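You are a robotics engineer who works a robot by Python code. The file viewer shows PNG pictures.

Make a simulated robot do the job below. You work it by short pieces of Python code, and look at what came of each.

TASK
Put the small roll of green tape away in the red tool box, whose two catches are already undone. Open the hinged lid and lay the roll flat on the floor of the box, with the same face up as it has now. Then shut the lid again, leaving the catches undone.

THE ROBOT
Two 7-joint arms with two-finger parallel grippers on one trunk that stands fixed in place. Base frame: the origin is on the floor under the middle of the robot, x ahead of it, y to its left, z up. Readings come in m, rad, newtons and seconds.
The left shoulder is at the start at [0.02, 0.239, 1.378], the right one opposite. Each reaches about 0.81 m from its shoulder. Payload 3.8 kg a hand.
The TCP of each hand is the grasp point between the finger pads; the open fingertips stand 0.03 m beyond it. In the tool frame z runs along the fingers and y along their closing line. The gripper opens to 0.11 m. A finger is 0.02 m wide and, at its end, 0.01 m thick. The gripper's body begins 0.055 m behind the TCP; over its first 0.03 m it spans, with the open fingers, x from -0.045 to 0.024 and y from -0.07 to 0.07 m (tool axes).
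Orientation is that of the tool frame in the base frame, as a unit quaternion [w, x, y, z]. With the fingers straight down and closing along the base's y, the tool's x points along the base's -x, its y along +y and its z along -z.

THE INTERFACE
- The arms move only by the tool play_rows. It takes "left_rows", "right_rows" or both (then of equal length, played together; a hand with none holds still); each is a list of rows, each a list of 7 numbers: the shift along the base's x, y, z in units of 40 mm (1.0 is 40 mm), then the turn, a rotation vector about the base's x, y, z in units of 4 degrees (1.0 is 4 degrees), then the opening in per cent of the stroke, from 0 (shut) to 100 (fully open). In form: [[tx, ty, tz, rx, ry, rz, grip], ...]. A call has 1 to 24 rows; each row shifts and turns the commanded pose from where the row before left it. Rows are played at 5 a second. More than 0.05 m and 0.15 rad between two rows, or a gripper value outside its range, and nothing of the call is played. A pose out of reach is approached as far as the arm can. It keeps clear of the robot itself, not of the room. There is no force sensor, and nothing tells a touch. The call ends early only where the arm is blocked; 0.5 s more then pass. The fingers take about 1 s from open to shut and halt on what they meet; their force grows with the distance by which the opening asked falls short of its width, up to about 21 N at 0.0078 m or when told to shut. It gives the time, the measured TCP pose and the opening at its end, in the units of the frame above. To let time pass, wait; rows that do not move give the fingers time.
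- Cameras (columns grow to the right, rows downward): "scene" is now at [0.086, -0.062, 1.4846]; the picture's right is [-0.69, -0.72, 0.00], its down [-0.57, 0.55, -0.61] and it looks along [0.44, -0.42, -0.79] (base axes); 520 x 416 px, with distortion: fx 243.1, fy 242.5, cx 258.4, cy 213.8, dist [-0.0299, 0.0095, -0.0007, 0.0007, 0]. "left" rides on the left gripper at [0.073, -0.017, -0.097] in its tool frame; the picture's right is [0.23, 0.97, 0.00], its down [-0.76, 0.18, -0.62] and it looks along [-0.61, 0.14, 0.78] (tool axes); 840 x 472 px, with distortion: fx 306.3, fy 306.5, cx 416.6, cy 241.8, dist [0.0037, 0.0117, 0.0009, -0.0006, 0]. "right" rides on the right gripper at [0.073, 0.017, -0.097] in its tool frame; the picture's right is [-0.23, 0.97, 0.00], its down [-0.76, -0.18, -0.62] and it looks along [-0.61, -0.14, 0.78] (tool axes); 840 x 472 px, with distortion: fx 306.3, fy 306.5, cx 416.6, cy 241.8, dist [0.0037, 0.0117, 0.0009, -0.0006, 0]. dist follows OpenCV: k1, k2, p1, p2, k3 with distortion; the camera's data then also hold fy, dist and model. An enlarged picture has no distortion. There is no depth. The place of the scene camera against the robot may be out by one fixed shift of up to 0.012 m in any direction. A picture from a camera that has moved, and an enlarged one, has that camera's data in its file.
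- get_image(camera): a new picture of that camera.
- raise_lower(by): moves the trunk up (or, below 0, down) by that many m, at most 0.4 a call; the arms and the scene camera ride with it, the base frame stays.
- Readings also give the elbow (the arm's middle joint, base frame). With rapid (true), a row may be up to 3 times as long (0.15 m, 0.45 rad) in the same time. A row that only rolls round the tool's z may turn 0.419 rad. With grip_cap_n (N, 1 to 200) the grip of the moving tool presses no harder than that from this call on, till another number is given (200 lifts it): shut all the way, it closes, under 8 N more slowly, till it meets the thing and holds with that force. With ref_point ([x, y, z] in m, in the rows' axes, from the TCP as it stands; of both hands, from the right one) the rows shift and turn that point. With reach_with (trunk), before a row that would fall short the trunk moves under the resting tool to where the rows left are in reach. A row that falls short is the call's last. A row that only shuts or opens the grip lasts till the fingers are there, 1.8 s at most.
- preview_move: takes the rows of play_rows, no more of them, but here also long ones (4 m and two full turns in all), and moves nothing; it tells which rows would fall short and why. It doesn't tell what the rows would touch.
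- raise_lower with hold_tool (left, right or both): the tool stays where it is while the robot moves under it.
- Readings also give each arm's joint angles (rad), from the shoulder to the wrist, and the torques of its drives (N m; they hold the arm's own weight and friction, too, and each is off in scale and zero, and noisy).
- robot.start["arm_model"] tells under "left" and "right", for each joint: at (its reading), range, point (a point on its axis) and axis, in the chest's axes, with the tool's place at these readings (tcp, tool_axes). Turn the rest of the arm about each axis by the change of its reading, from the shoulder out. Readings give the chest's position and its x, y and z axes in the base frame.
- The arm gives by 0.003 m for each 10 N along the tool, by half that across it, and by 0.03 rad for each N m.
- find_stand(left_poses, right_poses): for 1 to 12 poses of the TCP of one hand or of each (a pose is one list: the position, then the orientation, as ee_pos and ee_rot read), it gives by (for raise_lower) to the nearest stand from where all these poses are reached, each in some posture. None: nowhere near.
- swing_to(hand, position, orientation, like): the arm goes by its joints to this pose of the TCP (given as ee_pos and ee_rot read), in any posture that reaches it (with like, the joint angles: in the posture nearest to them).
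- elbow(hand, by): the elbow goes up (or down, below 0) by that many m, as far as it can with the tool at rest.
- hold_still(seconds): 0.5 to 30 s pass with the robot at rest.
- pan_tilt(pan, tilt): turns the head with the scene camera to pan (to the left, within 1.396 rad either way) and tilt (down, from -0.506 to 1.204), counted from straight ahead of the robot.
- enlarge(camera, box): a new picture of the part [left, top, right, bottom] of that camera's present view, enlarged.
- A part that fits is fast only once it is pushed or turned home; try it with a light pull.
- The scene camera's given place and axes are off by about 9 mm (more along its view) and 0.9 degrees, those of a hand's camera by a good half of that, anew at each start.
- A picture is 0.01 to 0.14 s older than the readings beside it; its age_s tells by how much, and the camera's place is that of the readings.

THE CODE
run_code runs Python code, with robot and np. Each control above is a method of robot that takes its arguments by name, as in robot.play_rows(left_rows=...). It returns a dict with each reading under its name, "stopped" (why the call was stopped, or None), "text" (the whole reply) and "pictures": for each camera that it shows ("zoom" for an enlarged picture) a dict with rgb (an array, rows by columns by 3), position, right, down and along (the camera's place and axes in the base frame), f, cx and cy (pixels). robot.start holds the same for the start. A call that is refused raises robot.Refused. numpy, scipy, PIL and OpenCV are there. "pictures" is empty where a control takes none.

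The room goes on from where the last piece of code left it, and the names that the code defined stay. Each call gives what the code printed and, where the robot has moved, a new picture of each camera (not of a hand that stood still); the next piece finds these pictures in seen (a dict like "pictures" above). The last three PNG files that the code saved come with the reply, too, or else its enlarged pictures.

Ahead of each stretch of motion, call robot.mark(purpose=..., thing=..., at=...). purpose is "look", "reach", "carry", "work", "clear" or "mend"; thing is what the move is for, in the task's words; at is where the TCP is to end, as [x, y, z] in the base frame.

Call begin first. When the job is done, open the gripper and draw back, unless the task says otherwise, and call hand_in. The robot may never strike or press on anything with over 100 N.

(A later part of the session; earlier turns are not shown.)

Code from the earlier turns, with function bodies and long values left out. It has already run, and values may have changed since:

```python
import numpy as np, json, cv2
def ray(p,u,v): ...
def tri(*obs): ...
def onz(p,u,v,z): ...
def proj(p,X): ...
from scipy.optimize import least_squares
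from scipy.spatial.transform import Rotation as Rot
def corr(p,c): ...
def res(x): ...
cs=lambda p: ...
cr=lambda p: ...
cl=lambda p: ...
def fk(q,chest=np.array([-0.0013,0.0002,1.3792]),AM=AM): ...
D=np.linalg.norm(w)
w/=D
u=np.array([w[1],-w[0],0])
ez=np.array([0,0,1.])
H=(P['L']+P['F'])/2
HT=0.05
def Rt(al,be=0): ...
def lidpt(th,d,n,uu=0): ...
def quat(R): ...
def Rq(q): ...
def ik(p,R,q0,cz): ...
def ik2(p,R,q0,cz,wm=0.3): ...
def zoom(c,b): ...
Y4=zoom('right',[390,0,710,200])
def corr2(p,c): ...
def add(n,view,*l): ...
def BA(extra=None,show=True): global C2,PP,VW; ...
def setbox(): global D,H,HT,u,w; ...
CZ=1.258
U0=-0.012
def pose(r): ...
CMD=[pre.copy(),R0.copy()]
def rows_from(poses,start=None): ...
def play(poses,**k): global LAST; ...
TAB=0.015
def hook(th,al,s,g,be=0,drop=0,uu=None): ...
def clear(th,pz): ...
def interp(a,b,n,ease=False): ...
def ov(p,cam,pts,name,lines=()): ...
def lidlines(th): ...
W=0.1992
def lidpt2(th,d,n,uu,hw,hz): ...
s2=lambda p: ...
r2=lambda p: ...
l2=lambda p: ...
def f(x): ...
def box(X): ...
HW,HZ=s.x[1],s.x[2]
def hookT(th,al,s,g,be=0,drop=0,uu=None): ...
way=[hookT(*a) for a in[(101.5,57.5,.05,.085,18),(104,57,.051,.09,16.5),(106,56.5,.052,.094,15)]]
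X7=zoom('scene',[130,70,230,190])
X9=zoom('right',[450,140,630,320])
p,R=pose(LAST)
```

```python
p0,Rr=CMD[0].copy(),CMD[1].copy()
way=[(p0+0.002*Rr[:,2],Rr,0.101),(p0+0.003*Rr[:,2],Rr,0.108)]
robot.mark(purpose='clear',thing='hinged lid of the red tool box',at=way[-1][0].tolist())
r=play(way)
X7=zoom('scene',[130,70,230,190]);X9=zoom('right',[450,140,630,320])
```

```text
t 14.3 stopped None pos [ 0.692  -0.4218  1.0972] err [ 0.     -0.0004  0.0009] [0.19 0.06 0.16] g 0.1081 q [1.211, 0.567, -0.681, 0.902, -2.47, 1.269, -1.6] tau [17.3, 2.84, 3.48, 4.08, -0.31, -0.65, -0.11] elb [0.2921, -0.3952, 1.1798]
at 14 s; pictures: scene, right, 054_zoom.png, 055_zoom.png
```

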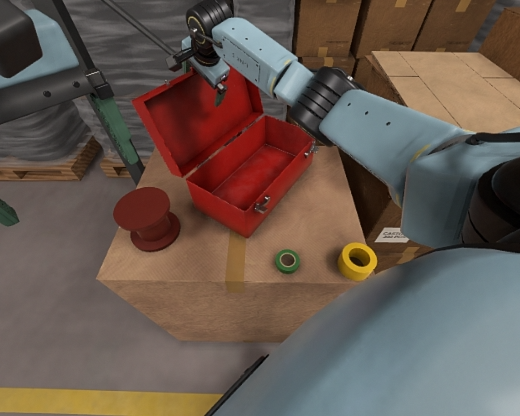

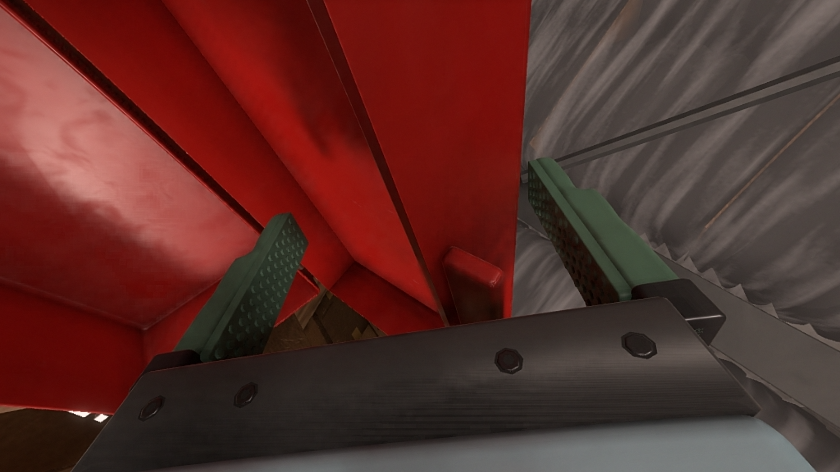

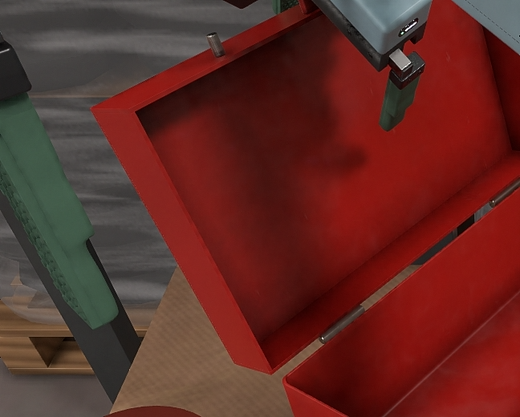

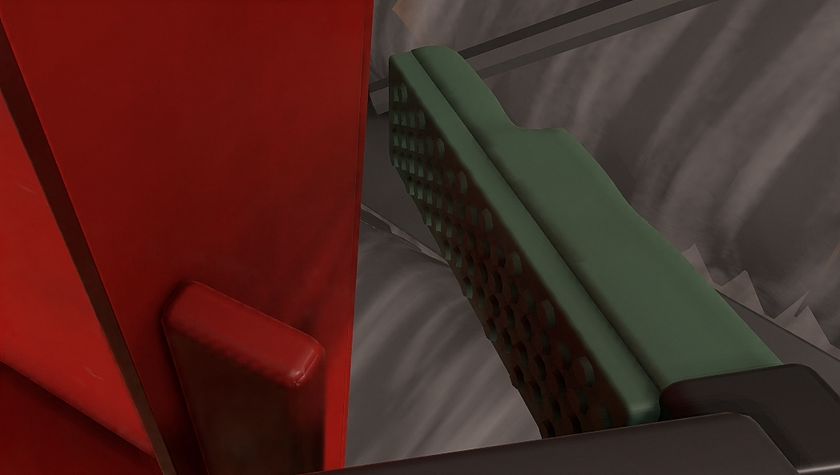

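```python
from scipy.interpolate import PchipInterpolator as PC
def spline(keys,vmax=0.036,start=None,g0=None,acc=0.012,vend=0.006):
    p0,R0_=start or CMD
    ks=[(p0,R0_,g0 if g0 is not None else keys[0][2])]+keys
    pts=np.array([k[0] for k in ks]);rv=np.array([Rot.from_matrix(k[1]@R0_.T).as_rotvec() for k in ks]);gs=np.array([k[2] for k in ks])
    seg=np.maximum(np.linalg.norm(np.diff(pts,axis=0),axis=1),np.linalg.norm(np.diff(rv,axis=0),axis=1)*0.3)
    t=np.r_[0,np.cumsum(seg)];F=PC(t,np.c_[pts,rv,gs]);L=t[-1]
    tt=np.linspace(0,L,400);v=np.minimum(vmax,np.minimum(np.sqrt(0.008**2+2*acc*tt),np.sqrt(vend**2+2*acc*0.7*(L-tt))))
    T=np.r_[0,np.cumsum(np.diff(tt)/v[1:])];n=int(np.ceil(T[-1]));out=[];gl=gs[0]
    for a in np.interp(np.arange(1,n+1)*T[-1]/n,T,tt):
        x=F(a);g=x[6]
        if abs(g-gl)<0.0035: g=gl
        elif abs(gs[-1]-g)<0.0035: g=gs[-1]
        gl=g
        out.append((x[:3],Rot.from_rotvec(x[3:6]).as_matrix()@R0_,float(g)))
    return out
OPENPOSE=(CMD[0].copy(),CMD[1].copy())
tape=PP['tape'].copy();TZ=0.799
p0,Rr=OPENPOSE
keys=[(p0-0.045*Rr[:,2],Rr,.108),(np.array([0.60,-0.405,1.14]),Rt(62,12),.108),(np.array([0.45,-0.365,1.10]),Rt(76,5),.10),(np.array([0.30,-0.32,1.01]),Rt(88),.09),(np.array([tape[0],tape[1],0.905]),Rt(90),.09)]
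way=spline(keys,g0=.108);print(len(way))
for a in way: print(a[0],a[2])
full=way+[(np.array([tape[0],tape[1],0.832]),Rt(90),.09)]
print(robot.preview_move(right_rows=rows_from(full))['text'])
```

```text
19
[ 0.6854 -0.4193  1.1114] 0.108
[ 0.6702 -0.4156  1.1308] 0.108
[ 0.6411 -0.4109  1.1373] 0.108
[ 0.6048 -0.4058  1.14  ] 0.108
[ 0.5716 -0.399   1.1379] 0.108
[ 0.5387 -0.3907  1.131 ] 0.108
[ 0.5062 -0.3815  1.121 ] 0.10387851006151605
[ 0.4745 -0.3721  1.1093] 0.10387851006151605
[ 0.4438 -0.3632  1.0976] 0.09961738927502414
[ 0.4119 -0.3537  1.0847] 0.09961738927502414
[ 0.3795 -0.3437  1.0695] 0.09485189743937165
[ 0.3488 -0.3342  1.0522] 0.09485189743937165
[ 0.3218 -0.326   1.0327] 0.09
[ 0.3007 -0.3202  1.011 ] 0.09
[ 0.2846 -0.3162  0.9849] 0.09
[ 0.272  -0.3131  0.956 ] 0.09
[ 0.2643 -0.3114  0.9317] 0.09
[ 0.2602 -0.3107  0.9143] 0.09
[ 0.2584 -0.3104  0.905 ] 0.09
every row is in reach
at 14 s; pictures: scene
```

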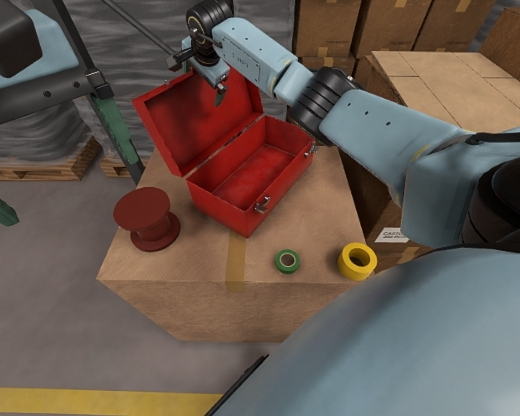

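```python
def handpts(p,R,g):
    L=[]
    for sy in(-1,1):
        for z in np.linspace(-0.055,0.03,9):
            for x in(-.01,.01):
                for t in(0,0.01 if z>0.005 else 0.017): L.append([x,sy*(g/2+t),z])
    for z in(-.055,-.085,-.11):
        for x in(-.045,-.02,0,.024):
            for y in np.linspace(-.072,.072,9): L.append([x,y,z])
    for x in(.05,.095):
        for y in(-.007,.041):
            for z in(-.085,-.13): L.append([x,y,z])
    for z in(-.14,-.18,-.22):
        for a in np.linspace(0,6.28,9): L.append([.05*np.cos(a),.05*np.sin(a),z])
    return p+np.array(L)@R.T
def dbox(Q,lo,hi): return np.linalg.norm(np.maximum(np.maximum(np.array(lo)-Q,Q-np.array(hi)),0),axis=1).min()
def clr(pz,th):
    X=handpts(*pz);t=np.radians(th);dd=w*np.cos(t)-ez*np.sin(t);nn=w*np.sin(t)+ez*np.cos(t)
    V=X-lidpt2(th,0,0,0,HW,HZ);Q=np.c_[V@dd,V@u,V@nn]
    lid=min(dbox(Q,[-D,-W,HT-.003],[0,W,HT]),dbox(Q,[-D,-W,0],[-D+.003,W,HT]),dbox(Q,[-D-TAB,-.036,0],[-D,.036,.008]),dbox(Q,[-.003,-W,0],[0,W,HT]),dbox(Q,[-D,-W,0],[0,-W+.003,HT]),dbox(Q,[-D/2-.007,-.066,HT],[-D/2+.007,.066,HT+.04]),dbox(Q,[-D-.014,-.115,.01],[-D,-.107,.018]))
    V=X-H;Q=np.c_[V@w,V@u,V@ez]
    body=min(dbox(Q,[-D,-W,-.125],[-D+.003,W,0]),dbox(Q,[-.003,-W,-.125],[0,W,0]),dbox(Q,[-D,-W,-.125],[0,-W+.003,0]),dbox(Q,[-D,W-.003,-.125],[0,W,0]),dbox(Q,[-D-.035,-.18,-.05],[-D,-.1,0]))
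    return round(lid,4),round(body,4)
def sweep(way,th,g0):
    prev=(CMD[0],CMD[1],g0)
    for a in way:
        c=np.array([clr(b,th) for b in interp(prev,a,4)]).min(0);print(a[0],round(a[2],3),c);prev=a
keys=[(p0-0.045*Rr[:,2],Rr,.108),(np.array([0.63,-0.408,1.167]),Rt(59,13),.108),(np.array([0.47,-0.37,1.125]),Rt(74,5),.10),(np.array([0.295,-0.32,1.015]),Rt(88),.09),(np.array([tape[0],tape[1],0.905]),Rt(90),.09)]
way=spline(keys,g0=.108);sweep(way,104.5,.108)
print(robot.preview_move(right_rows=rows_from(way))['text'])
```

```text
[ 0.684  -0.4191  1.109 ] 0.108 [0.0099 0.1176]
[ 0.6681 -0.4152  1.1303] 0.108 [0.0106 0.1303]
[ 0.6438 -0.4106  1.1601] 0.108 [0.0243 0.1524]
[ 0.6151 -0.4049  1.1662] 0.108 [0.0241 0.1784]
[ 0.5822 -0.3976  1.1609] 0.108 [0.0284 0.1893]
[ 0.547  -0.3893  1.1516] 0.108 [0.0442 0.1952]
[ 0.5113 -0.3805  1.14  ] 0.102 [0.0698 0.1751]
[ 0.4773 -0.3719  1.1277] 0.102 [0.102  0.1581]
[ 0.4448 -0.3632  1.1151] 0.099 [0.1348 0.1472]
[ 0.4107 -0.3537  1.1002] 0.099 [0.1674 0.1352]
[ 0.377  -0.3438  1.0831] 0.094 [0.1903 0.1252]
[ 0.3455 -0.3346  1.0637] 0.094 [0.2126 0.1143]
[ 0.3183 -0.3266  1.0423] 0.094 [0.2327 0.0912]
[ 0.2975 -0.3207  1.0188] 0.09 [0.2499 0.0669]
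[ 0.2824 -0.3166  0.9915] 0.09 [0.2627 0.0418]
[ 0.2704 -0.3134  0.9601] 0.09 [0.2705 0.0285]
[ 0.2633 -0.3116  0.9336] 0.09 [0.2751 0.0295]
[ 0.2598 -0.3107  0.9149] 0.09 [0.2753 0.03  ]
[ 0.2584 -0.3104  0.905 ] 0.09 [0.2752 0.0322]
every row is in reach
at 14 s; pictures: scene
```

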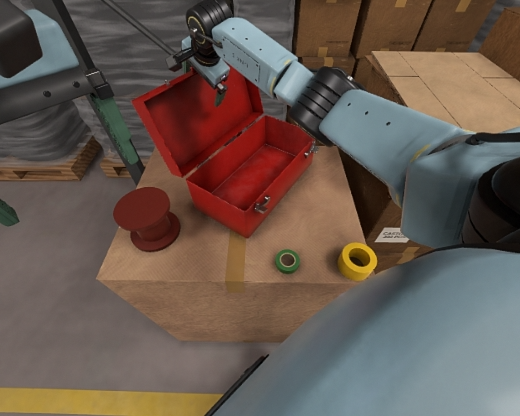

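```python
robot.mark(purpose='clear',thing='hinged lid of the red tool box',at=way[2][0].tolist())
robot.mark(purpose='reach',thing='small roll of green tape',at=way[-1][0].tolist())
r=play(way)
V1=zoom('right',[300,60,540,260]);V2=zoom('scene',[240,190,340,290])
print(proj(r2(V1),tape),proj(s2(V2),tape))
```

```text
t 18.4 stopped None pos [ 0.2588 -0.3103  0.905 ] err [0.0004 0.0001 0.    ] [ 0.25 -0.06  0.26] g 0.0901 q [0.38, 1.285, -0.913, 2.337, -2.124, 1.403, -0.778] tau [6.09, 7.59, 4.09, 3.3, -0.13, -0.24, -0.14] elb [0.0784, -0.5412, 1.1591]
[398.6828 214.0895] [249.7788 289.3887]
at 18 s; pictures: scene, right, 062_zoom.png, 063_zoom.png
```

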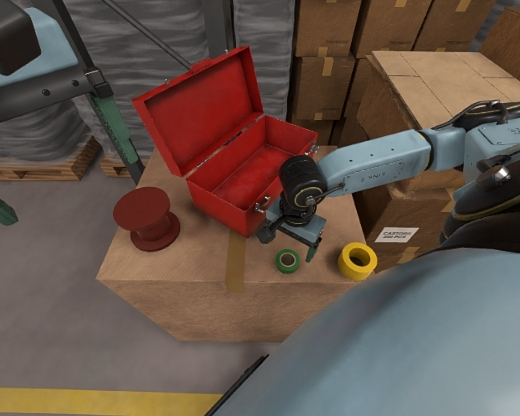

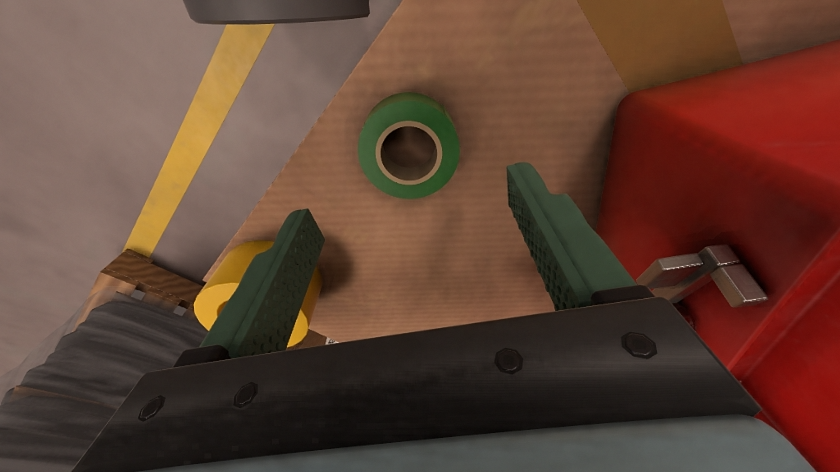

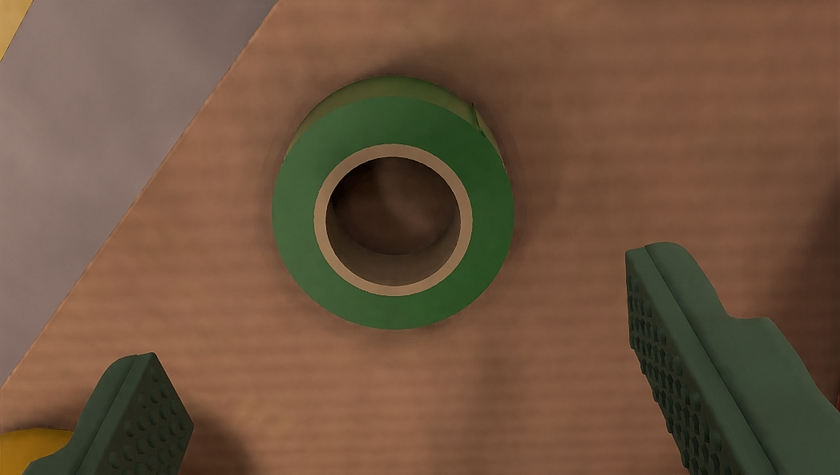

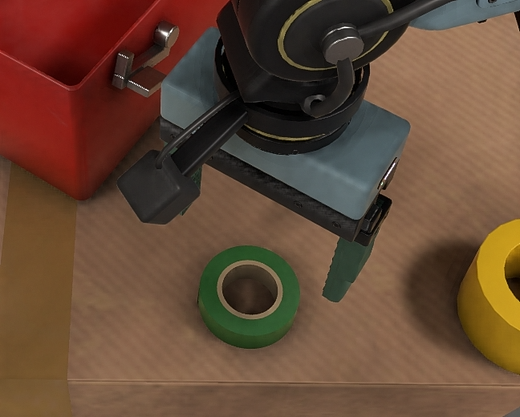

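```python
def circfit(p,pts,z):
    Q=np.array([onz(p,a,b,z)[:2] for a,b in pts]);s=least_squares(lambda x:np.linalg.norm(Q-x[:2],axis=1)-x[2],[*Q.mean(0),0.02]);return s.x
core=[(314,219),(473,220),(392,144),(394,296)]
outer=[(272,212),(515,212),(393,96),(394,329)]
for z in(.814,.8173,.82):
    print(z,circfit(r2(V1),core,z),circfit(r2(V1),outer,z),circfit(s2(V2),[(217,290),(283,290),(250,260),(250,320)],z),circfit(r2(Y4),[(145,65),(222,64),(185,18),(182,112)],z))
c=circfit(r2(V1),outer,.8173)
for z in(.795,.799,.803): print(z,np.linalg.norm(onz(r2(V1),393,76,z)[:2]-c[:2]),np.linalg.norm(onz(r2(V1),393,255,z)[:2]-c[:2]),np.linalg.norm(onz(r2(V1),393,286,.8173)[:2]-c[:2]))
```

```text
0.814 [ 0.2569 -0.3148  0.0211] [ 0.2569 -0.3146  0.0321] [ 0.2593 -0.312   0.0207] [ 0.2595 -0.3104  0.0209]
0.8173 [ 0.257  -0.3134  0.0207] [ 0.257  -0.3132  0.0315] [ 0.2584 -0.3105  0.0206] [ 0.2592 -0.3107  0.0207]
0.82 [ 0.2571 -0.3123  0.0204] [ 0.2571 -0.3121  0.031 ] [ 0.2576 -0.3093  0.0205] [ 0.259  -0.3109  0.0206]
0.795 0.030762462135603 0.018971871469022315 0.017761455120022498
0.799 0.031656557393541465 0.017105225064497392 0.017761455120022498
0.803 0.03255078173648134 0.015238579060919475 0.017761455120022498
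at 18 s; pictures: none, as the robot has not moved
```

```python
gp=np.array([0.2577,-0.3118,0.8335])
way=spline([(gp,Rt(90),.08)],g0=.09,vmax=0.022,vend=0.004)
robot.mark(purpose='reach',thing='small roll of green tape',at=gp.tolist())
r=play(way+[(gp,Rt(90),0.045)])
V3=zoom('right',[290,110,530,290]);V4=zoom('scene',[245,215,335,295])
```

```text
t 20.4 stopped None pos [ 0.2582 -0.3137  0.8333] err [ 0.0005 -0.0019 -0.0002] [0.31 0.19 0.26] g 0.0606 q [0.295, 1.185, -0.99, 2.169, -2.274, 1.288, -0.822] tau [6.53, 7.6, 4.25, 3.39, -0.15, -0.2, -0.1] elb [0.0742, -0.5289, 1.1247]
at 20 s; pictures: scene, right, 066_zoom.png, 067_zoom.png
```

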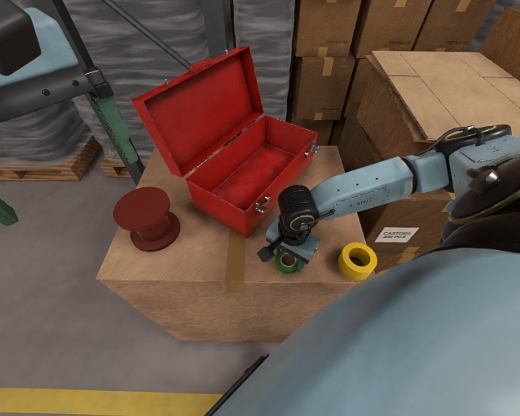

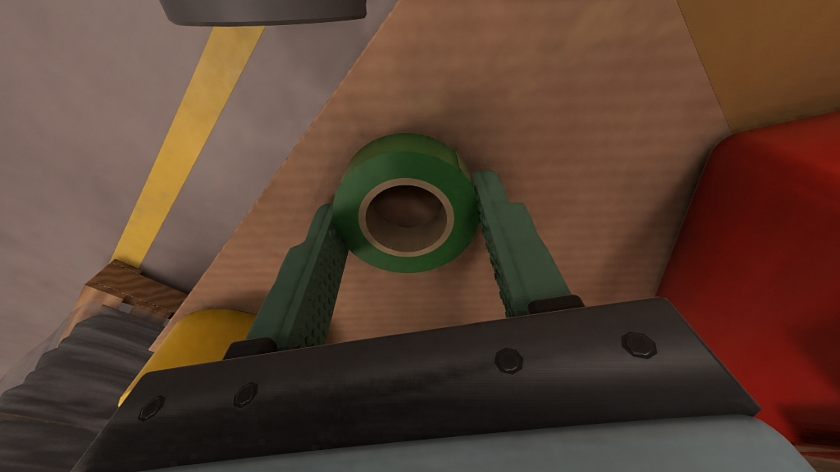

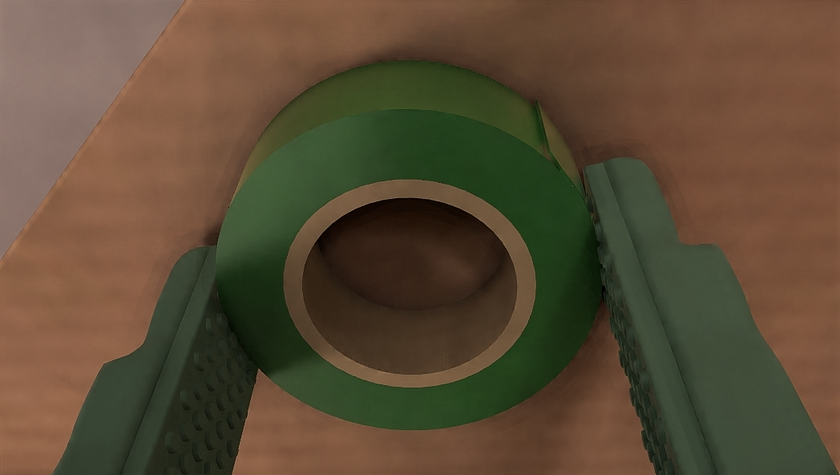

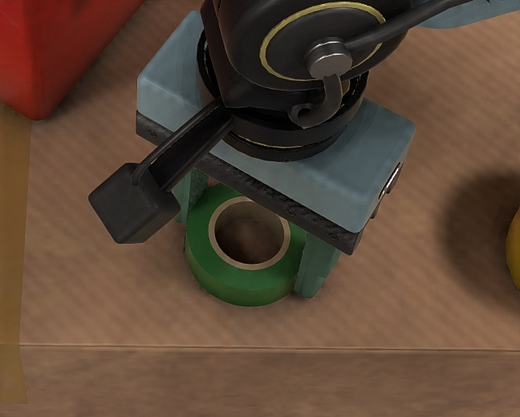

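```python
pl=H-D/2*w-0.025*u;print(pl)
Rd=Rt(90);G=0.045
keys=[(np.array([0.26,-0.313,0.91]),Rd,G),(np.array([0.305,-0.335,0.99]),Rd,G),(np.array([0.42,-0.39,1.01]),Rd,G),(np.array([pl[0]-0.006,pl[1]+0.003,0.975]),Rd,G),(np.array([pl[0],pl[1],0.885]),Rd,G)]
way=spline(keys,g0=G,vmax=0.032)
sweep([(a,b,0.062) for a,b,c in way]+[(np.array([pl[0],pl[1],0.836]),Rd,.08)],104.5,.062)
print(robot.preview_move(right_rows=rows_from(way+[(np.array([pl[0],pl[1],0.835]),Rd,G)]))['text'])
```

```text
[ 0.5207 -0.436   0.924 ]
[ 0.2578 -0.3118  0.8488] 0.062 [0.2739 0.0227]
[ 0.2584 -0.3122  0.8755] 0.062 [0.2734 0.0223]
[ 0.2598 -0.3129  0.9058] 0.062 [0.2733 0.026 ]
[ 0.2663 -0.3161  0.9369] 0.062 [0.274  0.0414]
[ 0.2823 -0.324   0.9679] 0.062 [0.2687 0.0349]
[ 0.3021 -0.3336  0.9885] 0.062 [0.2568 0.0336]
[ 0.3242 -0.3443  0.9968] 0.062 [0.2407 0.0378]
[ 0.3521 -0.3578  1.0033] 0.062 [0.2208 0.0444]
[ 0.3827 -0.3724  1.0078] 0.062 [0.201  0.0504]
[ 0.4127 -0.3866  1.0099] 0.062 [0.1761 0.0549]
[ 0.4432 -0.4006  1.0079] 0.062 [0.1498 0.0539]
[ 0.4775 -0.4162  0.9993] 0.062 [0.118  0.0494]
[ 0.5052 -0.4286  0.9863] 0.062 [0.0905 0.0502]
[ 0.5156 -0.4334  0.9707] 0.062 [0.0775 0.056 ]
[ 0.5186 -0.4349  0.9455] 0.062 [0.0698 0.056 ]
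[ 0.5201 -0.4357  0.9179] 0.062 [0.061  0.0519]
[ 0.5206 -0.4359  0.8967] 0.062 [0.0475 0.0398]
[ 0.5207 -0.436   0.885 ] 0.062 [0.0429 0.0328]
[ 0.5207 -0.436   0.836 ] 0.08 [0.0406 0.0287]
every row is in reach
at 20 s; pictures: scene
```

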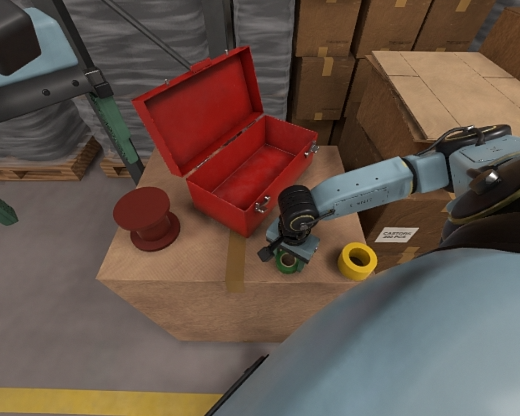

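```python
robot.mark(purpose='carry',thing='small roll of green tape',at=[pl[0],pl[1],0.836])
r=play(way)
V5=zoom('right',[290,110,530,290]);V6=zoom('scene',[190,100,330,230]);V7=zoom('left',[0,0,260,200])
```

```text
t 24.4 stopped None pos [ 0.5214 -0.4359  0.8841] err [ 0.0007  0.0001 -0.0009] [0.31 0.19 0.26] g 0.0606 q [0.899, 0.766, -0.89, 1.026, -2.053, 1.475, -1.653] tau [14.64, 4.4, 4.26, 2.66, -0.23, -0.22, -0.11] elb [0.2279, -0.4452, 1.1154]
at 24 s; pictures: scene, right, 072_zoom.png, 073_zoom.png, 074_zoom.png
```

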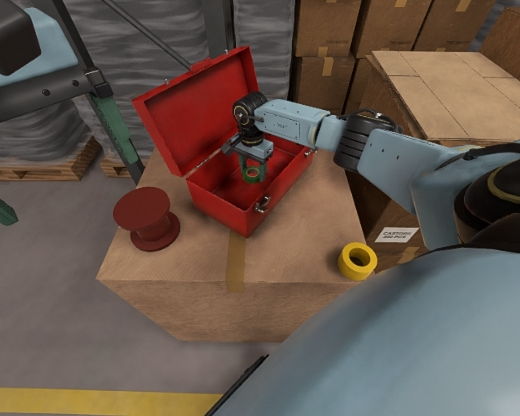

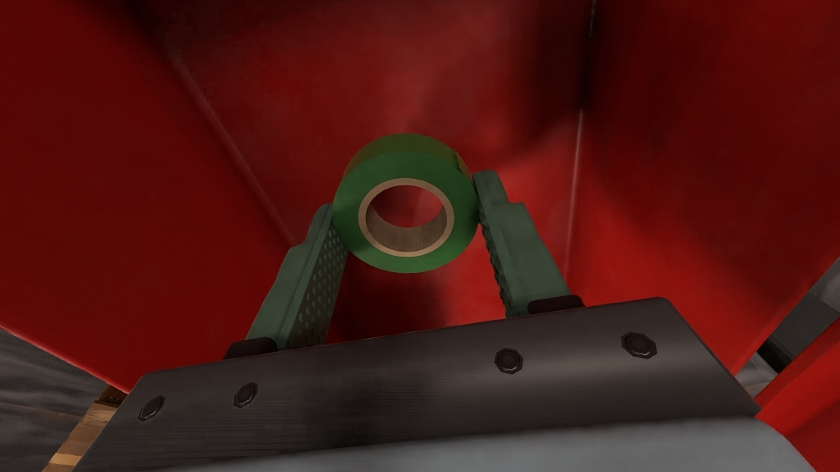

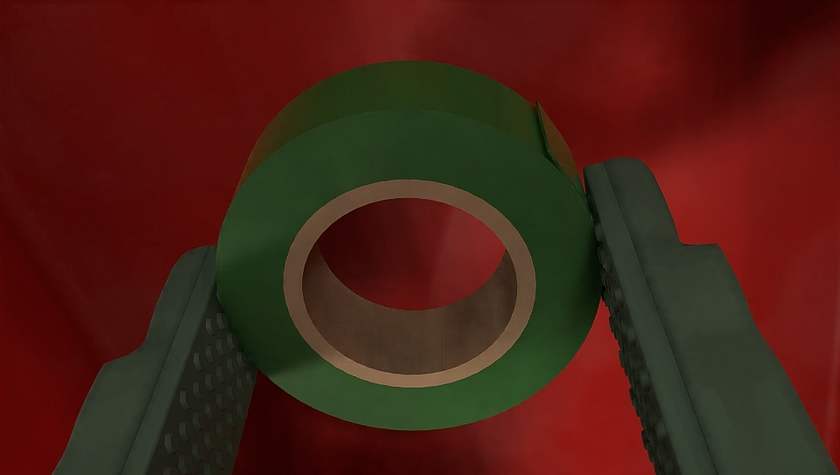

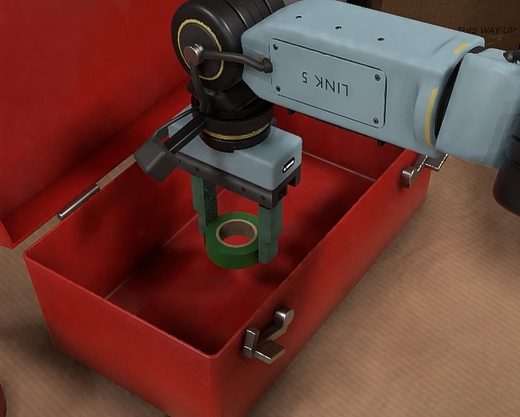

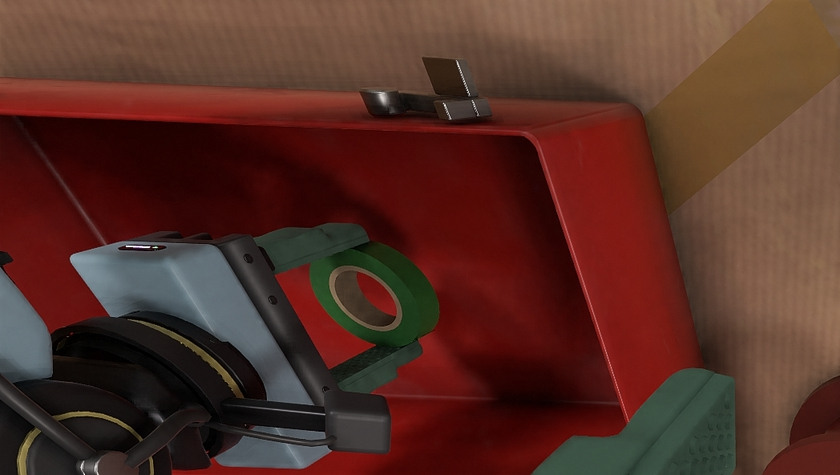

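```python
Rp=r2(seen['right'])
for z in(.795,.80,.805,.81):
    print(z,'R back',[box(onz(Rp,*a,z))[0].round(4) for a in[(582,110),(568,270)]],'R front',[box(onz(Rp,*a,z))[0].round(4) for a in[(178,65),(280,235)]],'S back',[box(onz(s2(V6),*a,z))[0].round(4) for a in[(107,297),(190,224)]],'L back',[box(onz(l2(V7),*a,z))[0].round(4) for a in[(500,401),(600,404)]])
```

```text
0.795 R back [np.float64(0.2043), np.float64(0.2062)] R front [np.float64(-0.0034), np.float64(-0.0076)] S back [np.float64(0.209), np.float64(0.2056)] L back [np.float64(0.2109), np.float64(0.2102)]
0.8 R back [np.float64(0.2021), np.float64(0.204)] R front [np.float64(0.0), np.float64(-0.0041)] S back [np.float64(0.2052), np.float64(0.2019)] L back [np.float64(0.2085), np.float64(0.2077)]
0.805 R back [np.float64(0.1998), np.float64(0.2017)] R front [np.float64(0.0034), np.float64(-0.0005)] S back [np.float64(0.2014), np.float64(0.1981)] L back [np.float64(0.206), np.float64(0.2053)]
0.81 R back [np.float64(0.1976), np.float64(0.1994)] R front [np.float64(0.0068), np.float64(0.003)] S back [np.float64(0.1977), np.float64(0.1944)] L back [np.float64(0.2035), np.float64(0.2028)]
at 24 s; pictures: none, as the robot has not moved
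```

```python
dn=np.array([pl[0],pl[1],0.8362])
way=spline([(dn,Rd,G)],g0=G,vmax=0.016,vend=0.002,acc=0.006)
robot.mark(purpose='carry',thing='small roll of green tape',at=dn.tolist())
r=play(way)
V8=zoom('right',[290,110,530,290])
robot.mark(purpose='clear',thing='small roll of green tape',at=dn.tolist())
r=play([(dn,Rd,0.082)])
V9=zoom('right',[290,110,530,290])
```

```text
t 25.7 stopped None pos [ 0.5211 -0.4346  0.8369] err [0.0004 0.0014 0.0007] [ 0.09 -0.07  0.09] g 0.0606 q [0.869, 0.7, -0.915, 0.888, -2.072, 1.363, -1.705] tau [13.58, 5.07, 3.32, 2.62, -0.3, -0.34, -0.14] elb [0.2302, -0.4274, 1.1036]
t 26.4 stopped None pos [ 0.5214 -0.4361  0.836 ] err [ 0.0007 -0.0001 -0.0002] [ 0.09 -0.07  0.09] g 0.0817 q [0.871, 0.696, -0.916, 0.88, -2.07, 1.36, -1.71] tau [14.87, 4.53, 3.89, 2.63, -0.21, -0.24, -0.11] elb [0.2302, -0.4274, 1.1036]
at 26 s; pictures: scene, right, 077_zoom.png, 079_zoom.png
```

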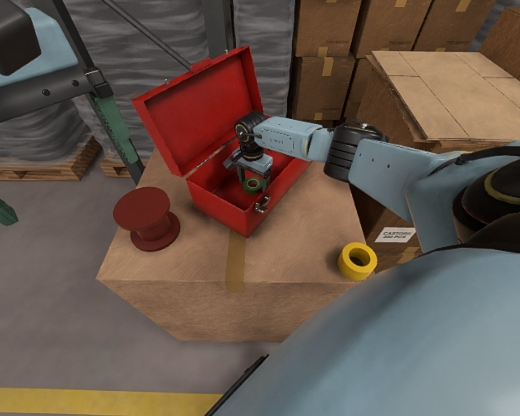

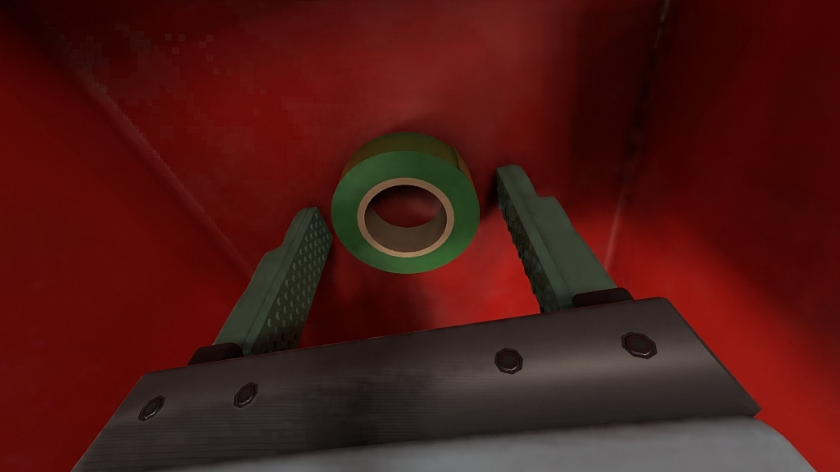

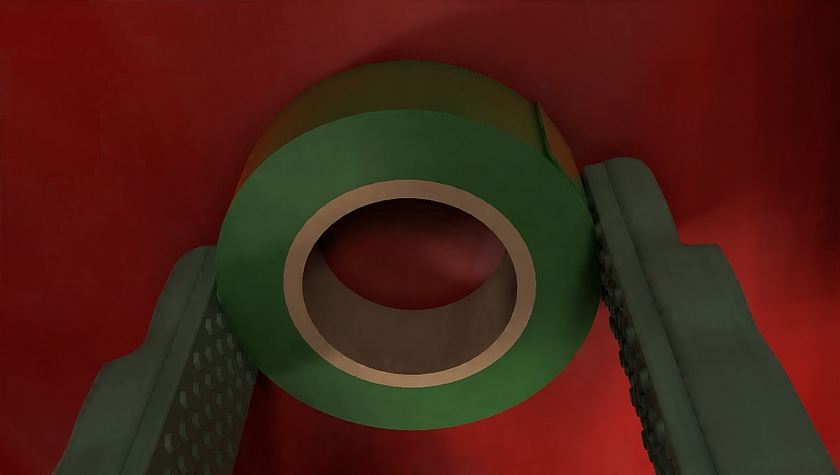

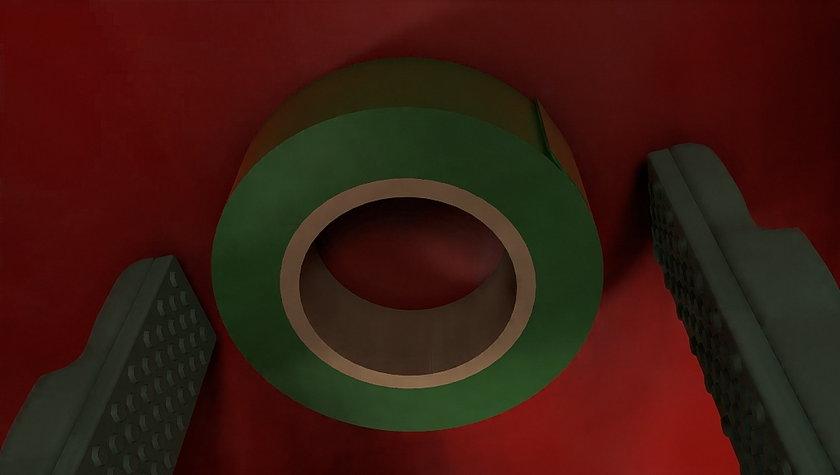

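```python
hk=hookT(104.5,57,.054,.10,15,drop=0.008);print(hk[0],OPENPOSE[0])
Rk=hk[1]
keys=[(np.array([pl[0],pl[1],0.90]),Rd,.082),(np.array([pl[0]+0.004,pl[1]+0.002,0.99]),Rt(85,1),.09),(np.array([0.555,-0.424,1.10]),Rt(70,8),.10),(np.array([0.62,-0.412,1.158]),Rt(59,13),.10),(hk[0]-0.04*Rk[:,2],Rk,.10),hk]
way=spline(keys,g0=.082,vmax=0.032,vend=0.004);sweep(way,104.5,.082)
print(robot.preview_move(right_rows=rows_from(way))['text'])
```

```text
[ 0.6911 -0.4213  1.1021] [ 0.692  -0.4214  1.0963]
[ 0.5207 -0.436   0.8503] 0.082 [0.0405 0.0287]
[ 0.5207 -0.436   0.8754] 0.082 [0.0405 0.0287]
[ 0.5207 -0.4359  0.9062] 0.082 [0.0424 0.032 ]
[ 0.5215 -0.4355  0.9372] 0.082 [0.0541 0.0422]
[ 0.5232 -0.4347  0.968 ] 0.088 [0.0563 0.0448]
[ 0.5255 -0.4336  0.9985] 0.088 [0.0581 0.0487]
[ 0.5307 -0.4316  1.0298] 0.094 [0.073  0.0689]
[ 0.539  -0.4287  1.0607] 0.094 [0.0869 0.0965]
[ 0.5497 -0.4255  1.0889] 0.1 [0.0709 0.1242]
[ 0.5637 -0.4216  1.1145] 0.1 [0.0534 0.1509]
[ 0.5862 -0.4161  1.1407] 0.1 [0.0311 0.1702]
[ 0.6124 -0.4123  1.1569] 0.1 [0.019  0.1772]
[ 0.64   -0.4127  1.1526] 0.1 [0.0131 0.1706]
[ 0.6664 -0.4151  1.1362] 0.1 [0.0149 0.1534]
[ 0.6806 -0.4177  1.121 ] 0.1 [0.0106 0.1398]
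[ 0.6881 -0.4201  1.1084] 0.1 [0.0093 0.1289]
[ 0.6911 -0.4213  1.1021] 0.1 [0.0083 0.1235]
every row is in reach
at 26 s; pictures: scene
```

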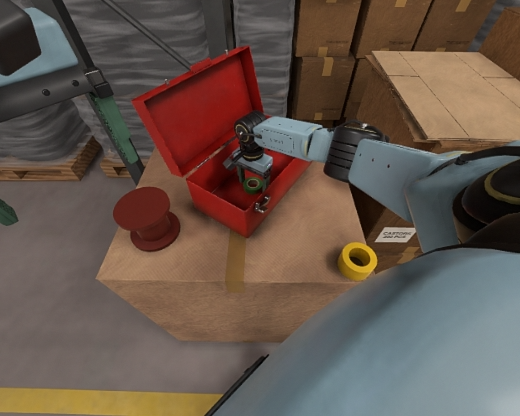

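```python
keys[3]=(np.array([0.62,-0.412,1.165]),Rt(59,13),.10)
way=spline(keys,g0=.082,vmax=0.032,vend=0.004)
robot.mark(purpose='reach',thing='hinged lid of the red tool box',at=hk[0].tolist())
r=play(way)
V10=zoom('scene',[150,100,330,240]);V11=zoom('left',[0,0,260,200])
```

```text
t 30.2 stopped None pos [ 0.6901 -0.4205  1.1027] err [-0.001   0.0008  0.0006] [-0.08  0.08  0.16] g 0.0999 q [1.279, 0.616, -0.869, 0.904, -2.339, 1.236, -1.546] tau [18.14, 1.56, 3.75, 3.17, -0.34, -0.68, -0.15] elb [0.2884, -0.4082, 1.195]
at 30 s; pictures: scene, right, 084_zoom.png, 085_zoom.png
```

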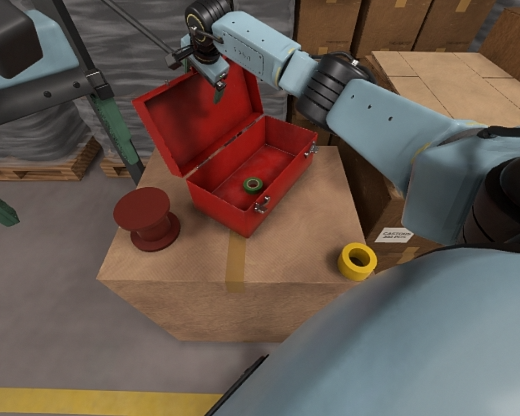

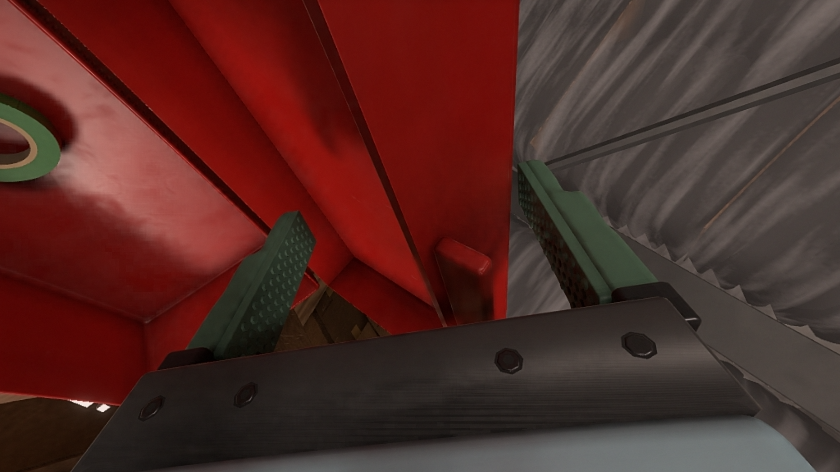

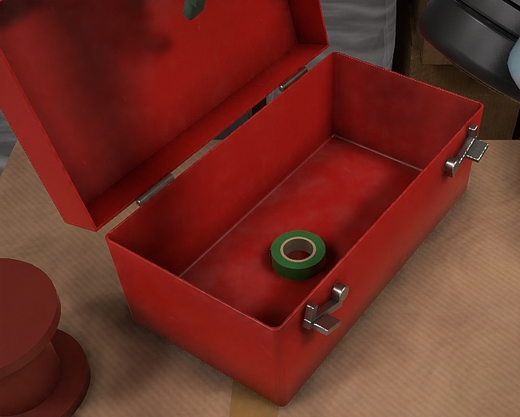

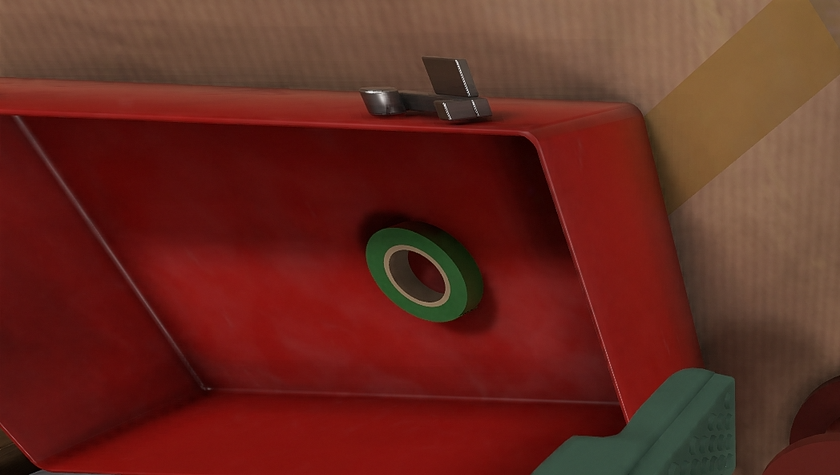

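```python
A=[hookT(104.5,57,.054,.095,15,drop=0.002)]+[hookT(*a) for a in[(103,57,.053,.090,15),(100,57.5,.052,.083,15),(96.5,58.5,.051,.076,15),(92.5,59,.05,.068,15),(88,59,.049,.061,15)]]
Bs=[(83,59,.048,.0545,14),(79,58.3,.048,.0545,13),(75,57.2,.048,.0545,11.5),(71,55.8,.048,.0545,10),(67,54.2,.048,.0545,8),(63,52.4,.048,.0545,6),(59,50.5,.047,.0545,4),(54.5,48.3,.047,.0545,2.3),(50,46,.046,.058,1),(45,43.5,.045,.058,0),(40,41,.043,.062,0),(35,38.5,.039,.062,0),(30,36,.034,.066,0)]
way=A+[hook(*s) for s in Bs]
print(robot.preview_move(right_rows=rows_from(way))['text'])
robot.mark(purpose='work',thing='hinged lid of the red tool box',at=way[-1][0].tolist())
r=play(way)
X6=zoom('scene',[160,60,340,240]);ov(X6,'s',[],'a.png',lidlines(30))
```

```text
every row is in reach
t 34.5 stopped None pos [ 0.47   -0.4593  1.0515] err [-0.0002  0.0001  0.0008] [-0.16 -0.02 -0.14] g 0.0661 q [0.339, 1.595, -0.667, 1.932, -2.086, 0.347, -1.077] tau [8.7, 10.44, 7.27, 0.69, -0.24, -0.89, -0.12] elb [0.045, -0.5637, 1.2575]
at 34 s; pictures: scene, right, a.png
```

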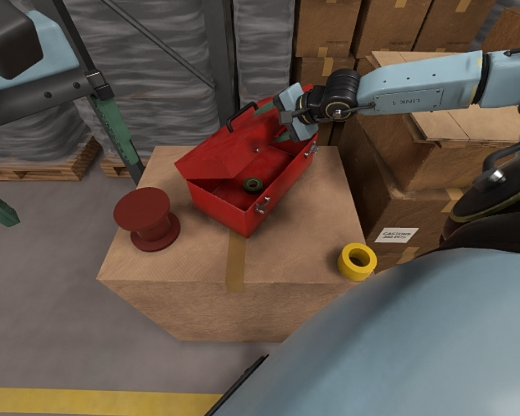

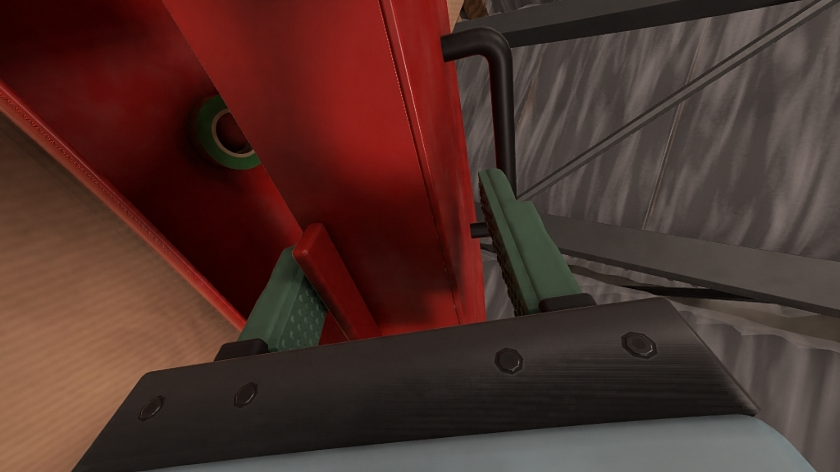

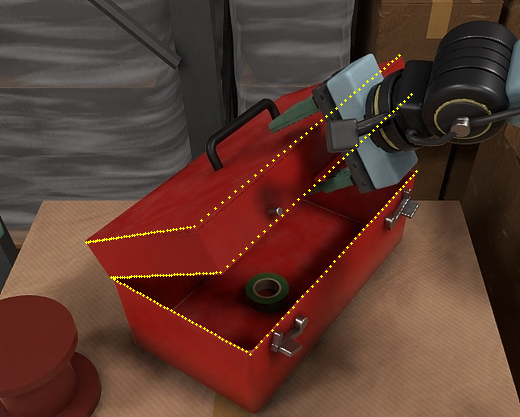

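```python
Cs=[(26,34.5,0.028,.066),(22,33,0.021,.070),(18,31,0.013,.074),(14.5,30,0.007,.078),(11.5,29,0.002,.082),(9,28,-0.0005,.082),(6.5,28,-0.001,.082),(4,28,-0.001,.082),(2.2,28,-0.0005,.082),(0.9,28,-0.0003,.082),(0,28,-0.0003,.082)]
way=[hook(*s) for s in Cs]+[hook(0,28,0.001,.082,drop=0.0025),hook(0,28,0.002,.082,drop=0.005)]
pv=robot.preview_move(right_rows=rows_from(way));print(pv['text'],[k for k in pv])
q=np.array(LAST['right_joint angles'])
for a in way:
    q,e,pts=ik2(a[0],a[1],q,CZ,0.0);print(a[0],q.round(2),round(e,4),pts[3])
```

```text
right hand would fall short: row 8, 9, 10, 12 (row 8: joint 3, 5 at its end (1 is at the shoulder); short by 0.006 m and 0.0 rad; another posture of the arm reaches the last pose; with reach_with the robot looks for a place from which the rows are in reach) ['stopped', 'text', 'right hand would fall short', 'pictures']
[ 0.4577 -0.4619  1.0414] [ 0.35  1.64 -0.75  1.95 -2.24  0.25 -0.91] 0.0 [ 0.0383 -0.5616  1.2673]
[ 0.4462 -0.4642  1.0335] [ 0.47  1.66 -0.94  1.97 -2.52  0.18 -0.65] 0.0 [ 0.0314 -0.5618  1.2718]
[ 0.4343 -0.4666  1.0256] [ 0.92  1.67 -1.42  1.99 -2.81  0.15 -0.4 ] 0.0 [ 0.0184 -0.5623  1.2639]
[ 0.4257 -0.4683  1.0177] [ 1.45  1.69 -1.95  1.99 -2.81  0.14 -0.46] 0.0 [ 0.0053 -0.5619  1.2488]
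[ 0.4191 -0.4696  1.0108] [ 1.74  1.73 -2.24  1.99 -2.81  0.13 -0.52] 0.0 [-0.0056 -0.5606  1.2353]
[ 0.4144 -0.4706  1.0026] [ 1.94  1.77 -2.44  1.99 -2.81  0.12 -0.57] 0.0 [-0.0141 -0.5585  1.221 ]
[ 0.4125 -0.4709  0.9933] [ 2.01  1.78 -2.52  1.97 -2.81  0.11 -0.59] 0.0016 [-0.0157 -0.5576  1.2153]
[ 0.4114 -0.4712  0.9838] [ 2.    1.77 -2.52  1.96 -2.81  0.1  -0.59] 0.0073 [-0.0152 -0.5578  1.2164]
[ 0.4113 -0.4712  0.9767] [ 1.98  1.77 -2.52  1.95 -2.81  0.09 -0.58] 0.0119 [-0.014  -0.5581  1.2175]
[ 0.4112 -0.4712  0.9716] [ 1.98  1.76 -2.52  1.95 -2.81  0.08 -0.58] 0.0152 [-0.0131 -0.5583  1.2184]
[ 0.411  -0.4712  0.9682] [ 1.97  1.76 -2.52  1.94 -2.81  0.07 -0.58] 0.0174 [-0.0125 -0.5584  1.2189]
[ 0.411  -0.4712  0.9654] [ 1.97  1.76 -2.52  1.94 -2.81  0.07 -0.58] 0.0192 [-0.0119 -0.5585  1.2194]
[ 0.4107 -0.4713  0.9627] [ 1.96  1.76 -2.52  1.93 -2.81  0.06 -0.58] 0.0209 [-0.0117 -0.5586  1.2197]
at 34 s; pictures: scene
```

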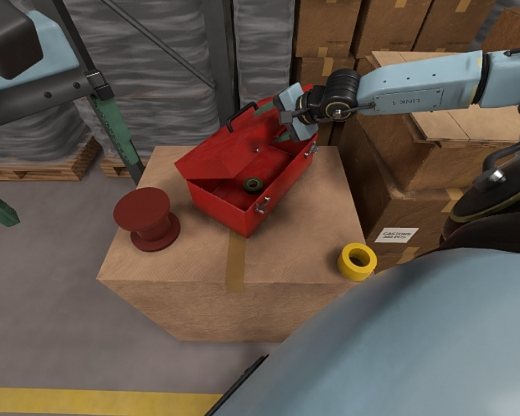

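```python
robot.mark(purpose='work',thing='hinged lid of the red tool box',at=CMD[0].tolist())
r=robot.elbow(hand='right',by=-0.15);print(r['text'])
LAST=r
print(robot.preview_move(right_rows=rows_from(way))['text'])
q=np.array(LAST['right_joint angles'])
for a in way:
    q,e,pts=ik2(a[0],a[1],q,CZ,0.0);print(a[0],q.round(2),round(e,4),pts[3])
```

```text
time: 35.9
left_ee_pos: [0.3547, -0.043, 1.2406]
left_ee_rot: [0.0, -0.001, 1.0, 0.0]
left_gripper_width: 0.1102
left_joint angles: [1.915, 0.12, -1.412, 1.62, -1.215, 1.744, -1.583]
left_joint torques: [14.57, 2.26, 5.24, -1.13, -0.05, -0.08, 0.05]
left_elbow: [0.3234, 0.2469, 1.3717]
right_ee_pos: [0.4704, -0.4592, 1.052]
right_ee_rot: [0.288, 0.565, 0.69, 0.348]
right_gripper_width: 0.0662
right_joint angles: [0.346, 1.6, -0.663, 1.936, -2.066, 0.358, -1.091]
right_joint torques: [7.98, 10.63, 6.66, 0.9, -0.41, -1.07, -0.06]
right_elbow: [0.0475, -0.5615, 1.254]
right hand out of reach, approached as far as the arm can: row 1
trunk travel left (down, up): [-0.355, 0.215]
chest position: [-0.0001, -0.0004, 1.255]
chest axes: [[1.0, 0.0, 0.0001], [0.0, 1.0, 0.0001], [-0.0001, -0.0001, 1.0]]
head pan, tilt: [-0.761, 0.915]
right hand would fall short: row 8, 9, 10, 12 (row 8: joint 3, 5 at its end (1 is at the shoulder); short by 0.004 m and 0.0 rad; another posture of the arm reaches the last pose; with reach_with the robot looks for a place from which the rows are in reach)
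[ 0.4577 -0.4619  1.0414] [ 0.35  1.64 -0.76  1.95 -2.24  0.25 -0.92] 0.0 [ 0.0383 -0.5616  1.2672]
[ 0.4462 -0.4642  1.0335] [ 0.47  1.66 -0.94  1.97 -2.52  0.18 -0.65] 0.0 [ 0.0314 -0.5618  1.2717]
[ 0.4343 -0.4666  1.0256] [ 0.92  1.67 -1.42  1.99 -2.81  0.15 -0.4 ] 0.0 [ 0.0184 -0.5623  1.2639]
[ 0.4257 -0.4683  1.0177] [ 1.45  1.69 -1.95  1.99 -2.81  0.14 -0.46] 0.0 [ 0.0053 -0.5619  1.2488]
[ 0.4191 -0.4696  1.0108] [ 1.74  1.73 -2.24  1.99 -2.81  0.13 -0.52] 0.0 [-0.0056 -0.5606  1.2353]
[ 0.4144 -0.4706  1.0026] [ 1.94  1.77 -2.44  1.99 -2.81  0.12 -0.57] 0.0 [-0.0141 -0.5585  1.221 ]
[ 0.4125 -0.4709  0.9933] [ 2.01  1.78 -2.52  1.97 -2.81  0.11 -0.59] 0.0016 [-0.0157 -0.5576  1.2153]
[ 0.4114 -0.4712  0.9838] [ 2.    1.77 -2.52  1.96 -2.81  0.1  -0.59] 0.0073 [-0.0152 -0.5578  1.2164]
[ 0.4113 -0.4712  0.9767] [ 1.98  1.77 -2.52  1.95 -2.81  0.09 -0.58] 0.0119 [-0.014  -0.5581  1.2175]
[ 0.4112 -0.4712  0.9716] [ 1.98  1.76 -2.52  1.95 -2.81  0.08 -0.58] 0.0152 [-0.0131 -0.5583  1.2184]
[ 0.411  -0.4712  0.9682] [ 1.97  1.76 -2.52  1.94 -2.81  0.07 -0.58] 0.0174 [-0.0125 -0.5584  1.2189]
[ 0.411  -0.4712  0.9654] [ 1.97  1.76 -2.52  1.94 -2.81  0.07 -0.58] 0.0192 [-0.0119 -0.5585  1.2194]
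[ 0.4107 -0.4713  0.9627] [ 1.96  1.76 -2.52  1.93 -2.81  0.06 -0.58] 0.0209 [-0.0117 -0.5586  1.2197]
at 36 s; pictures: scene
```

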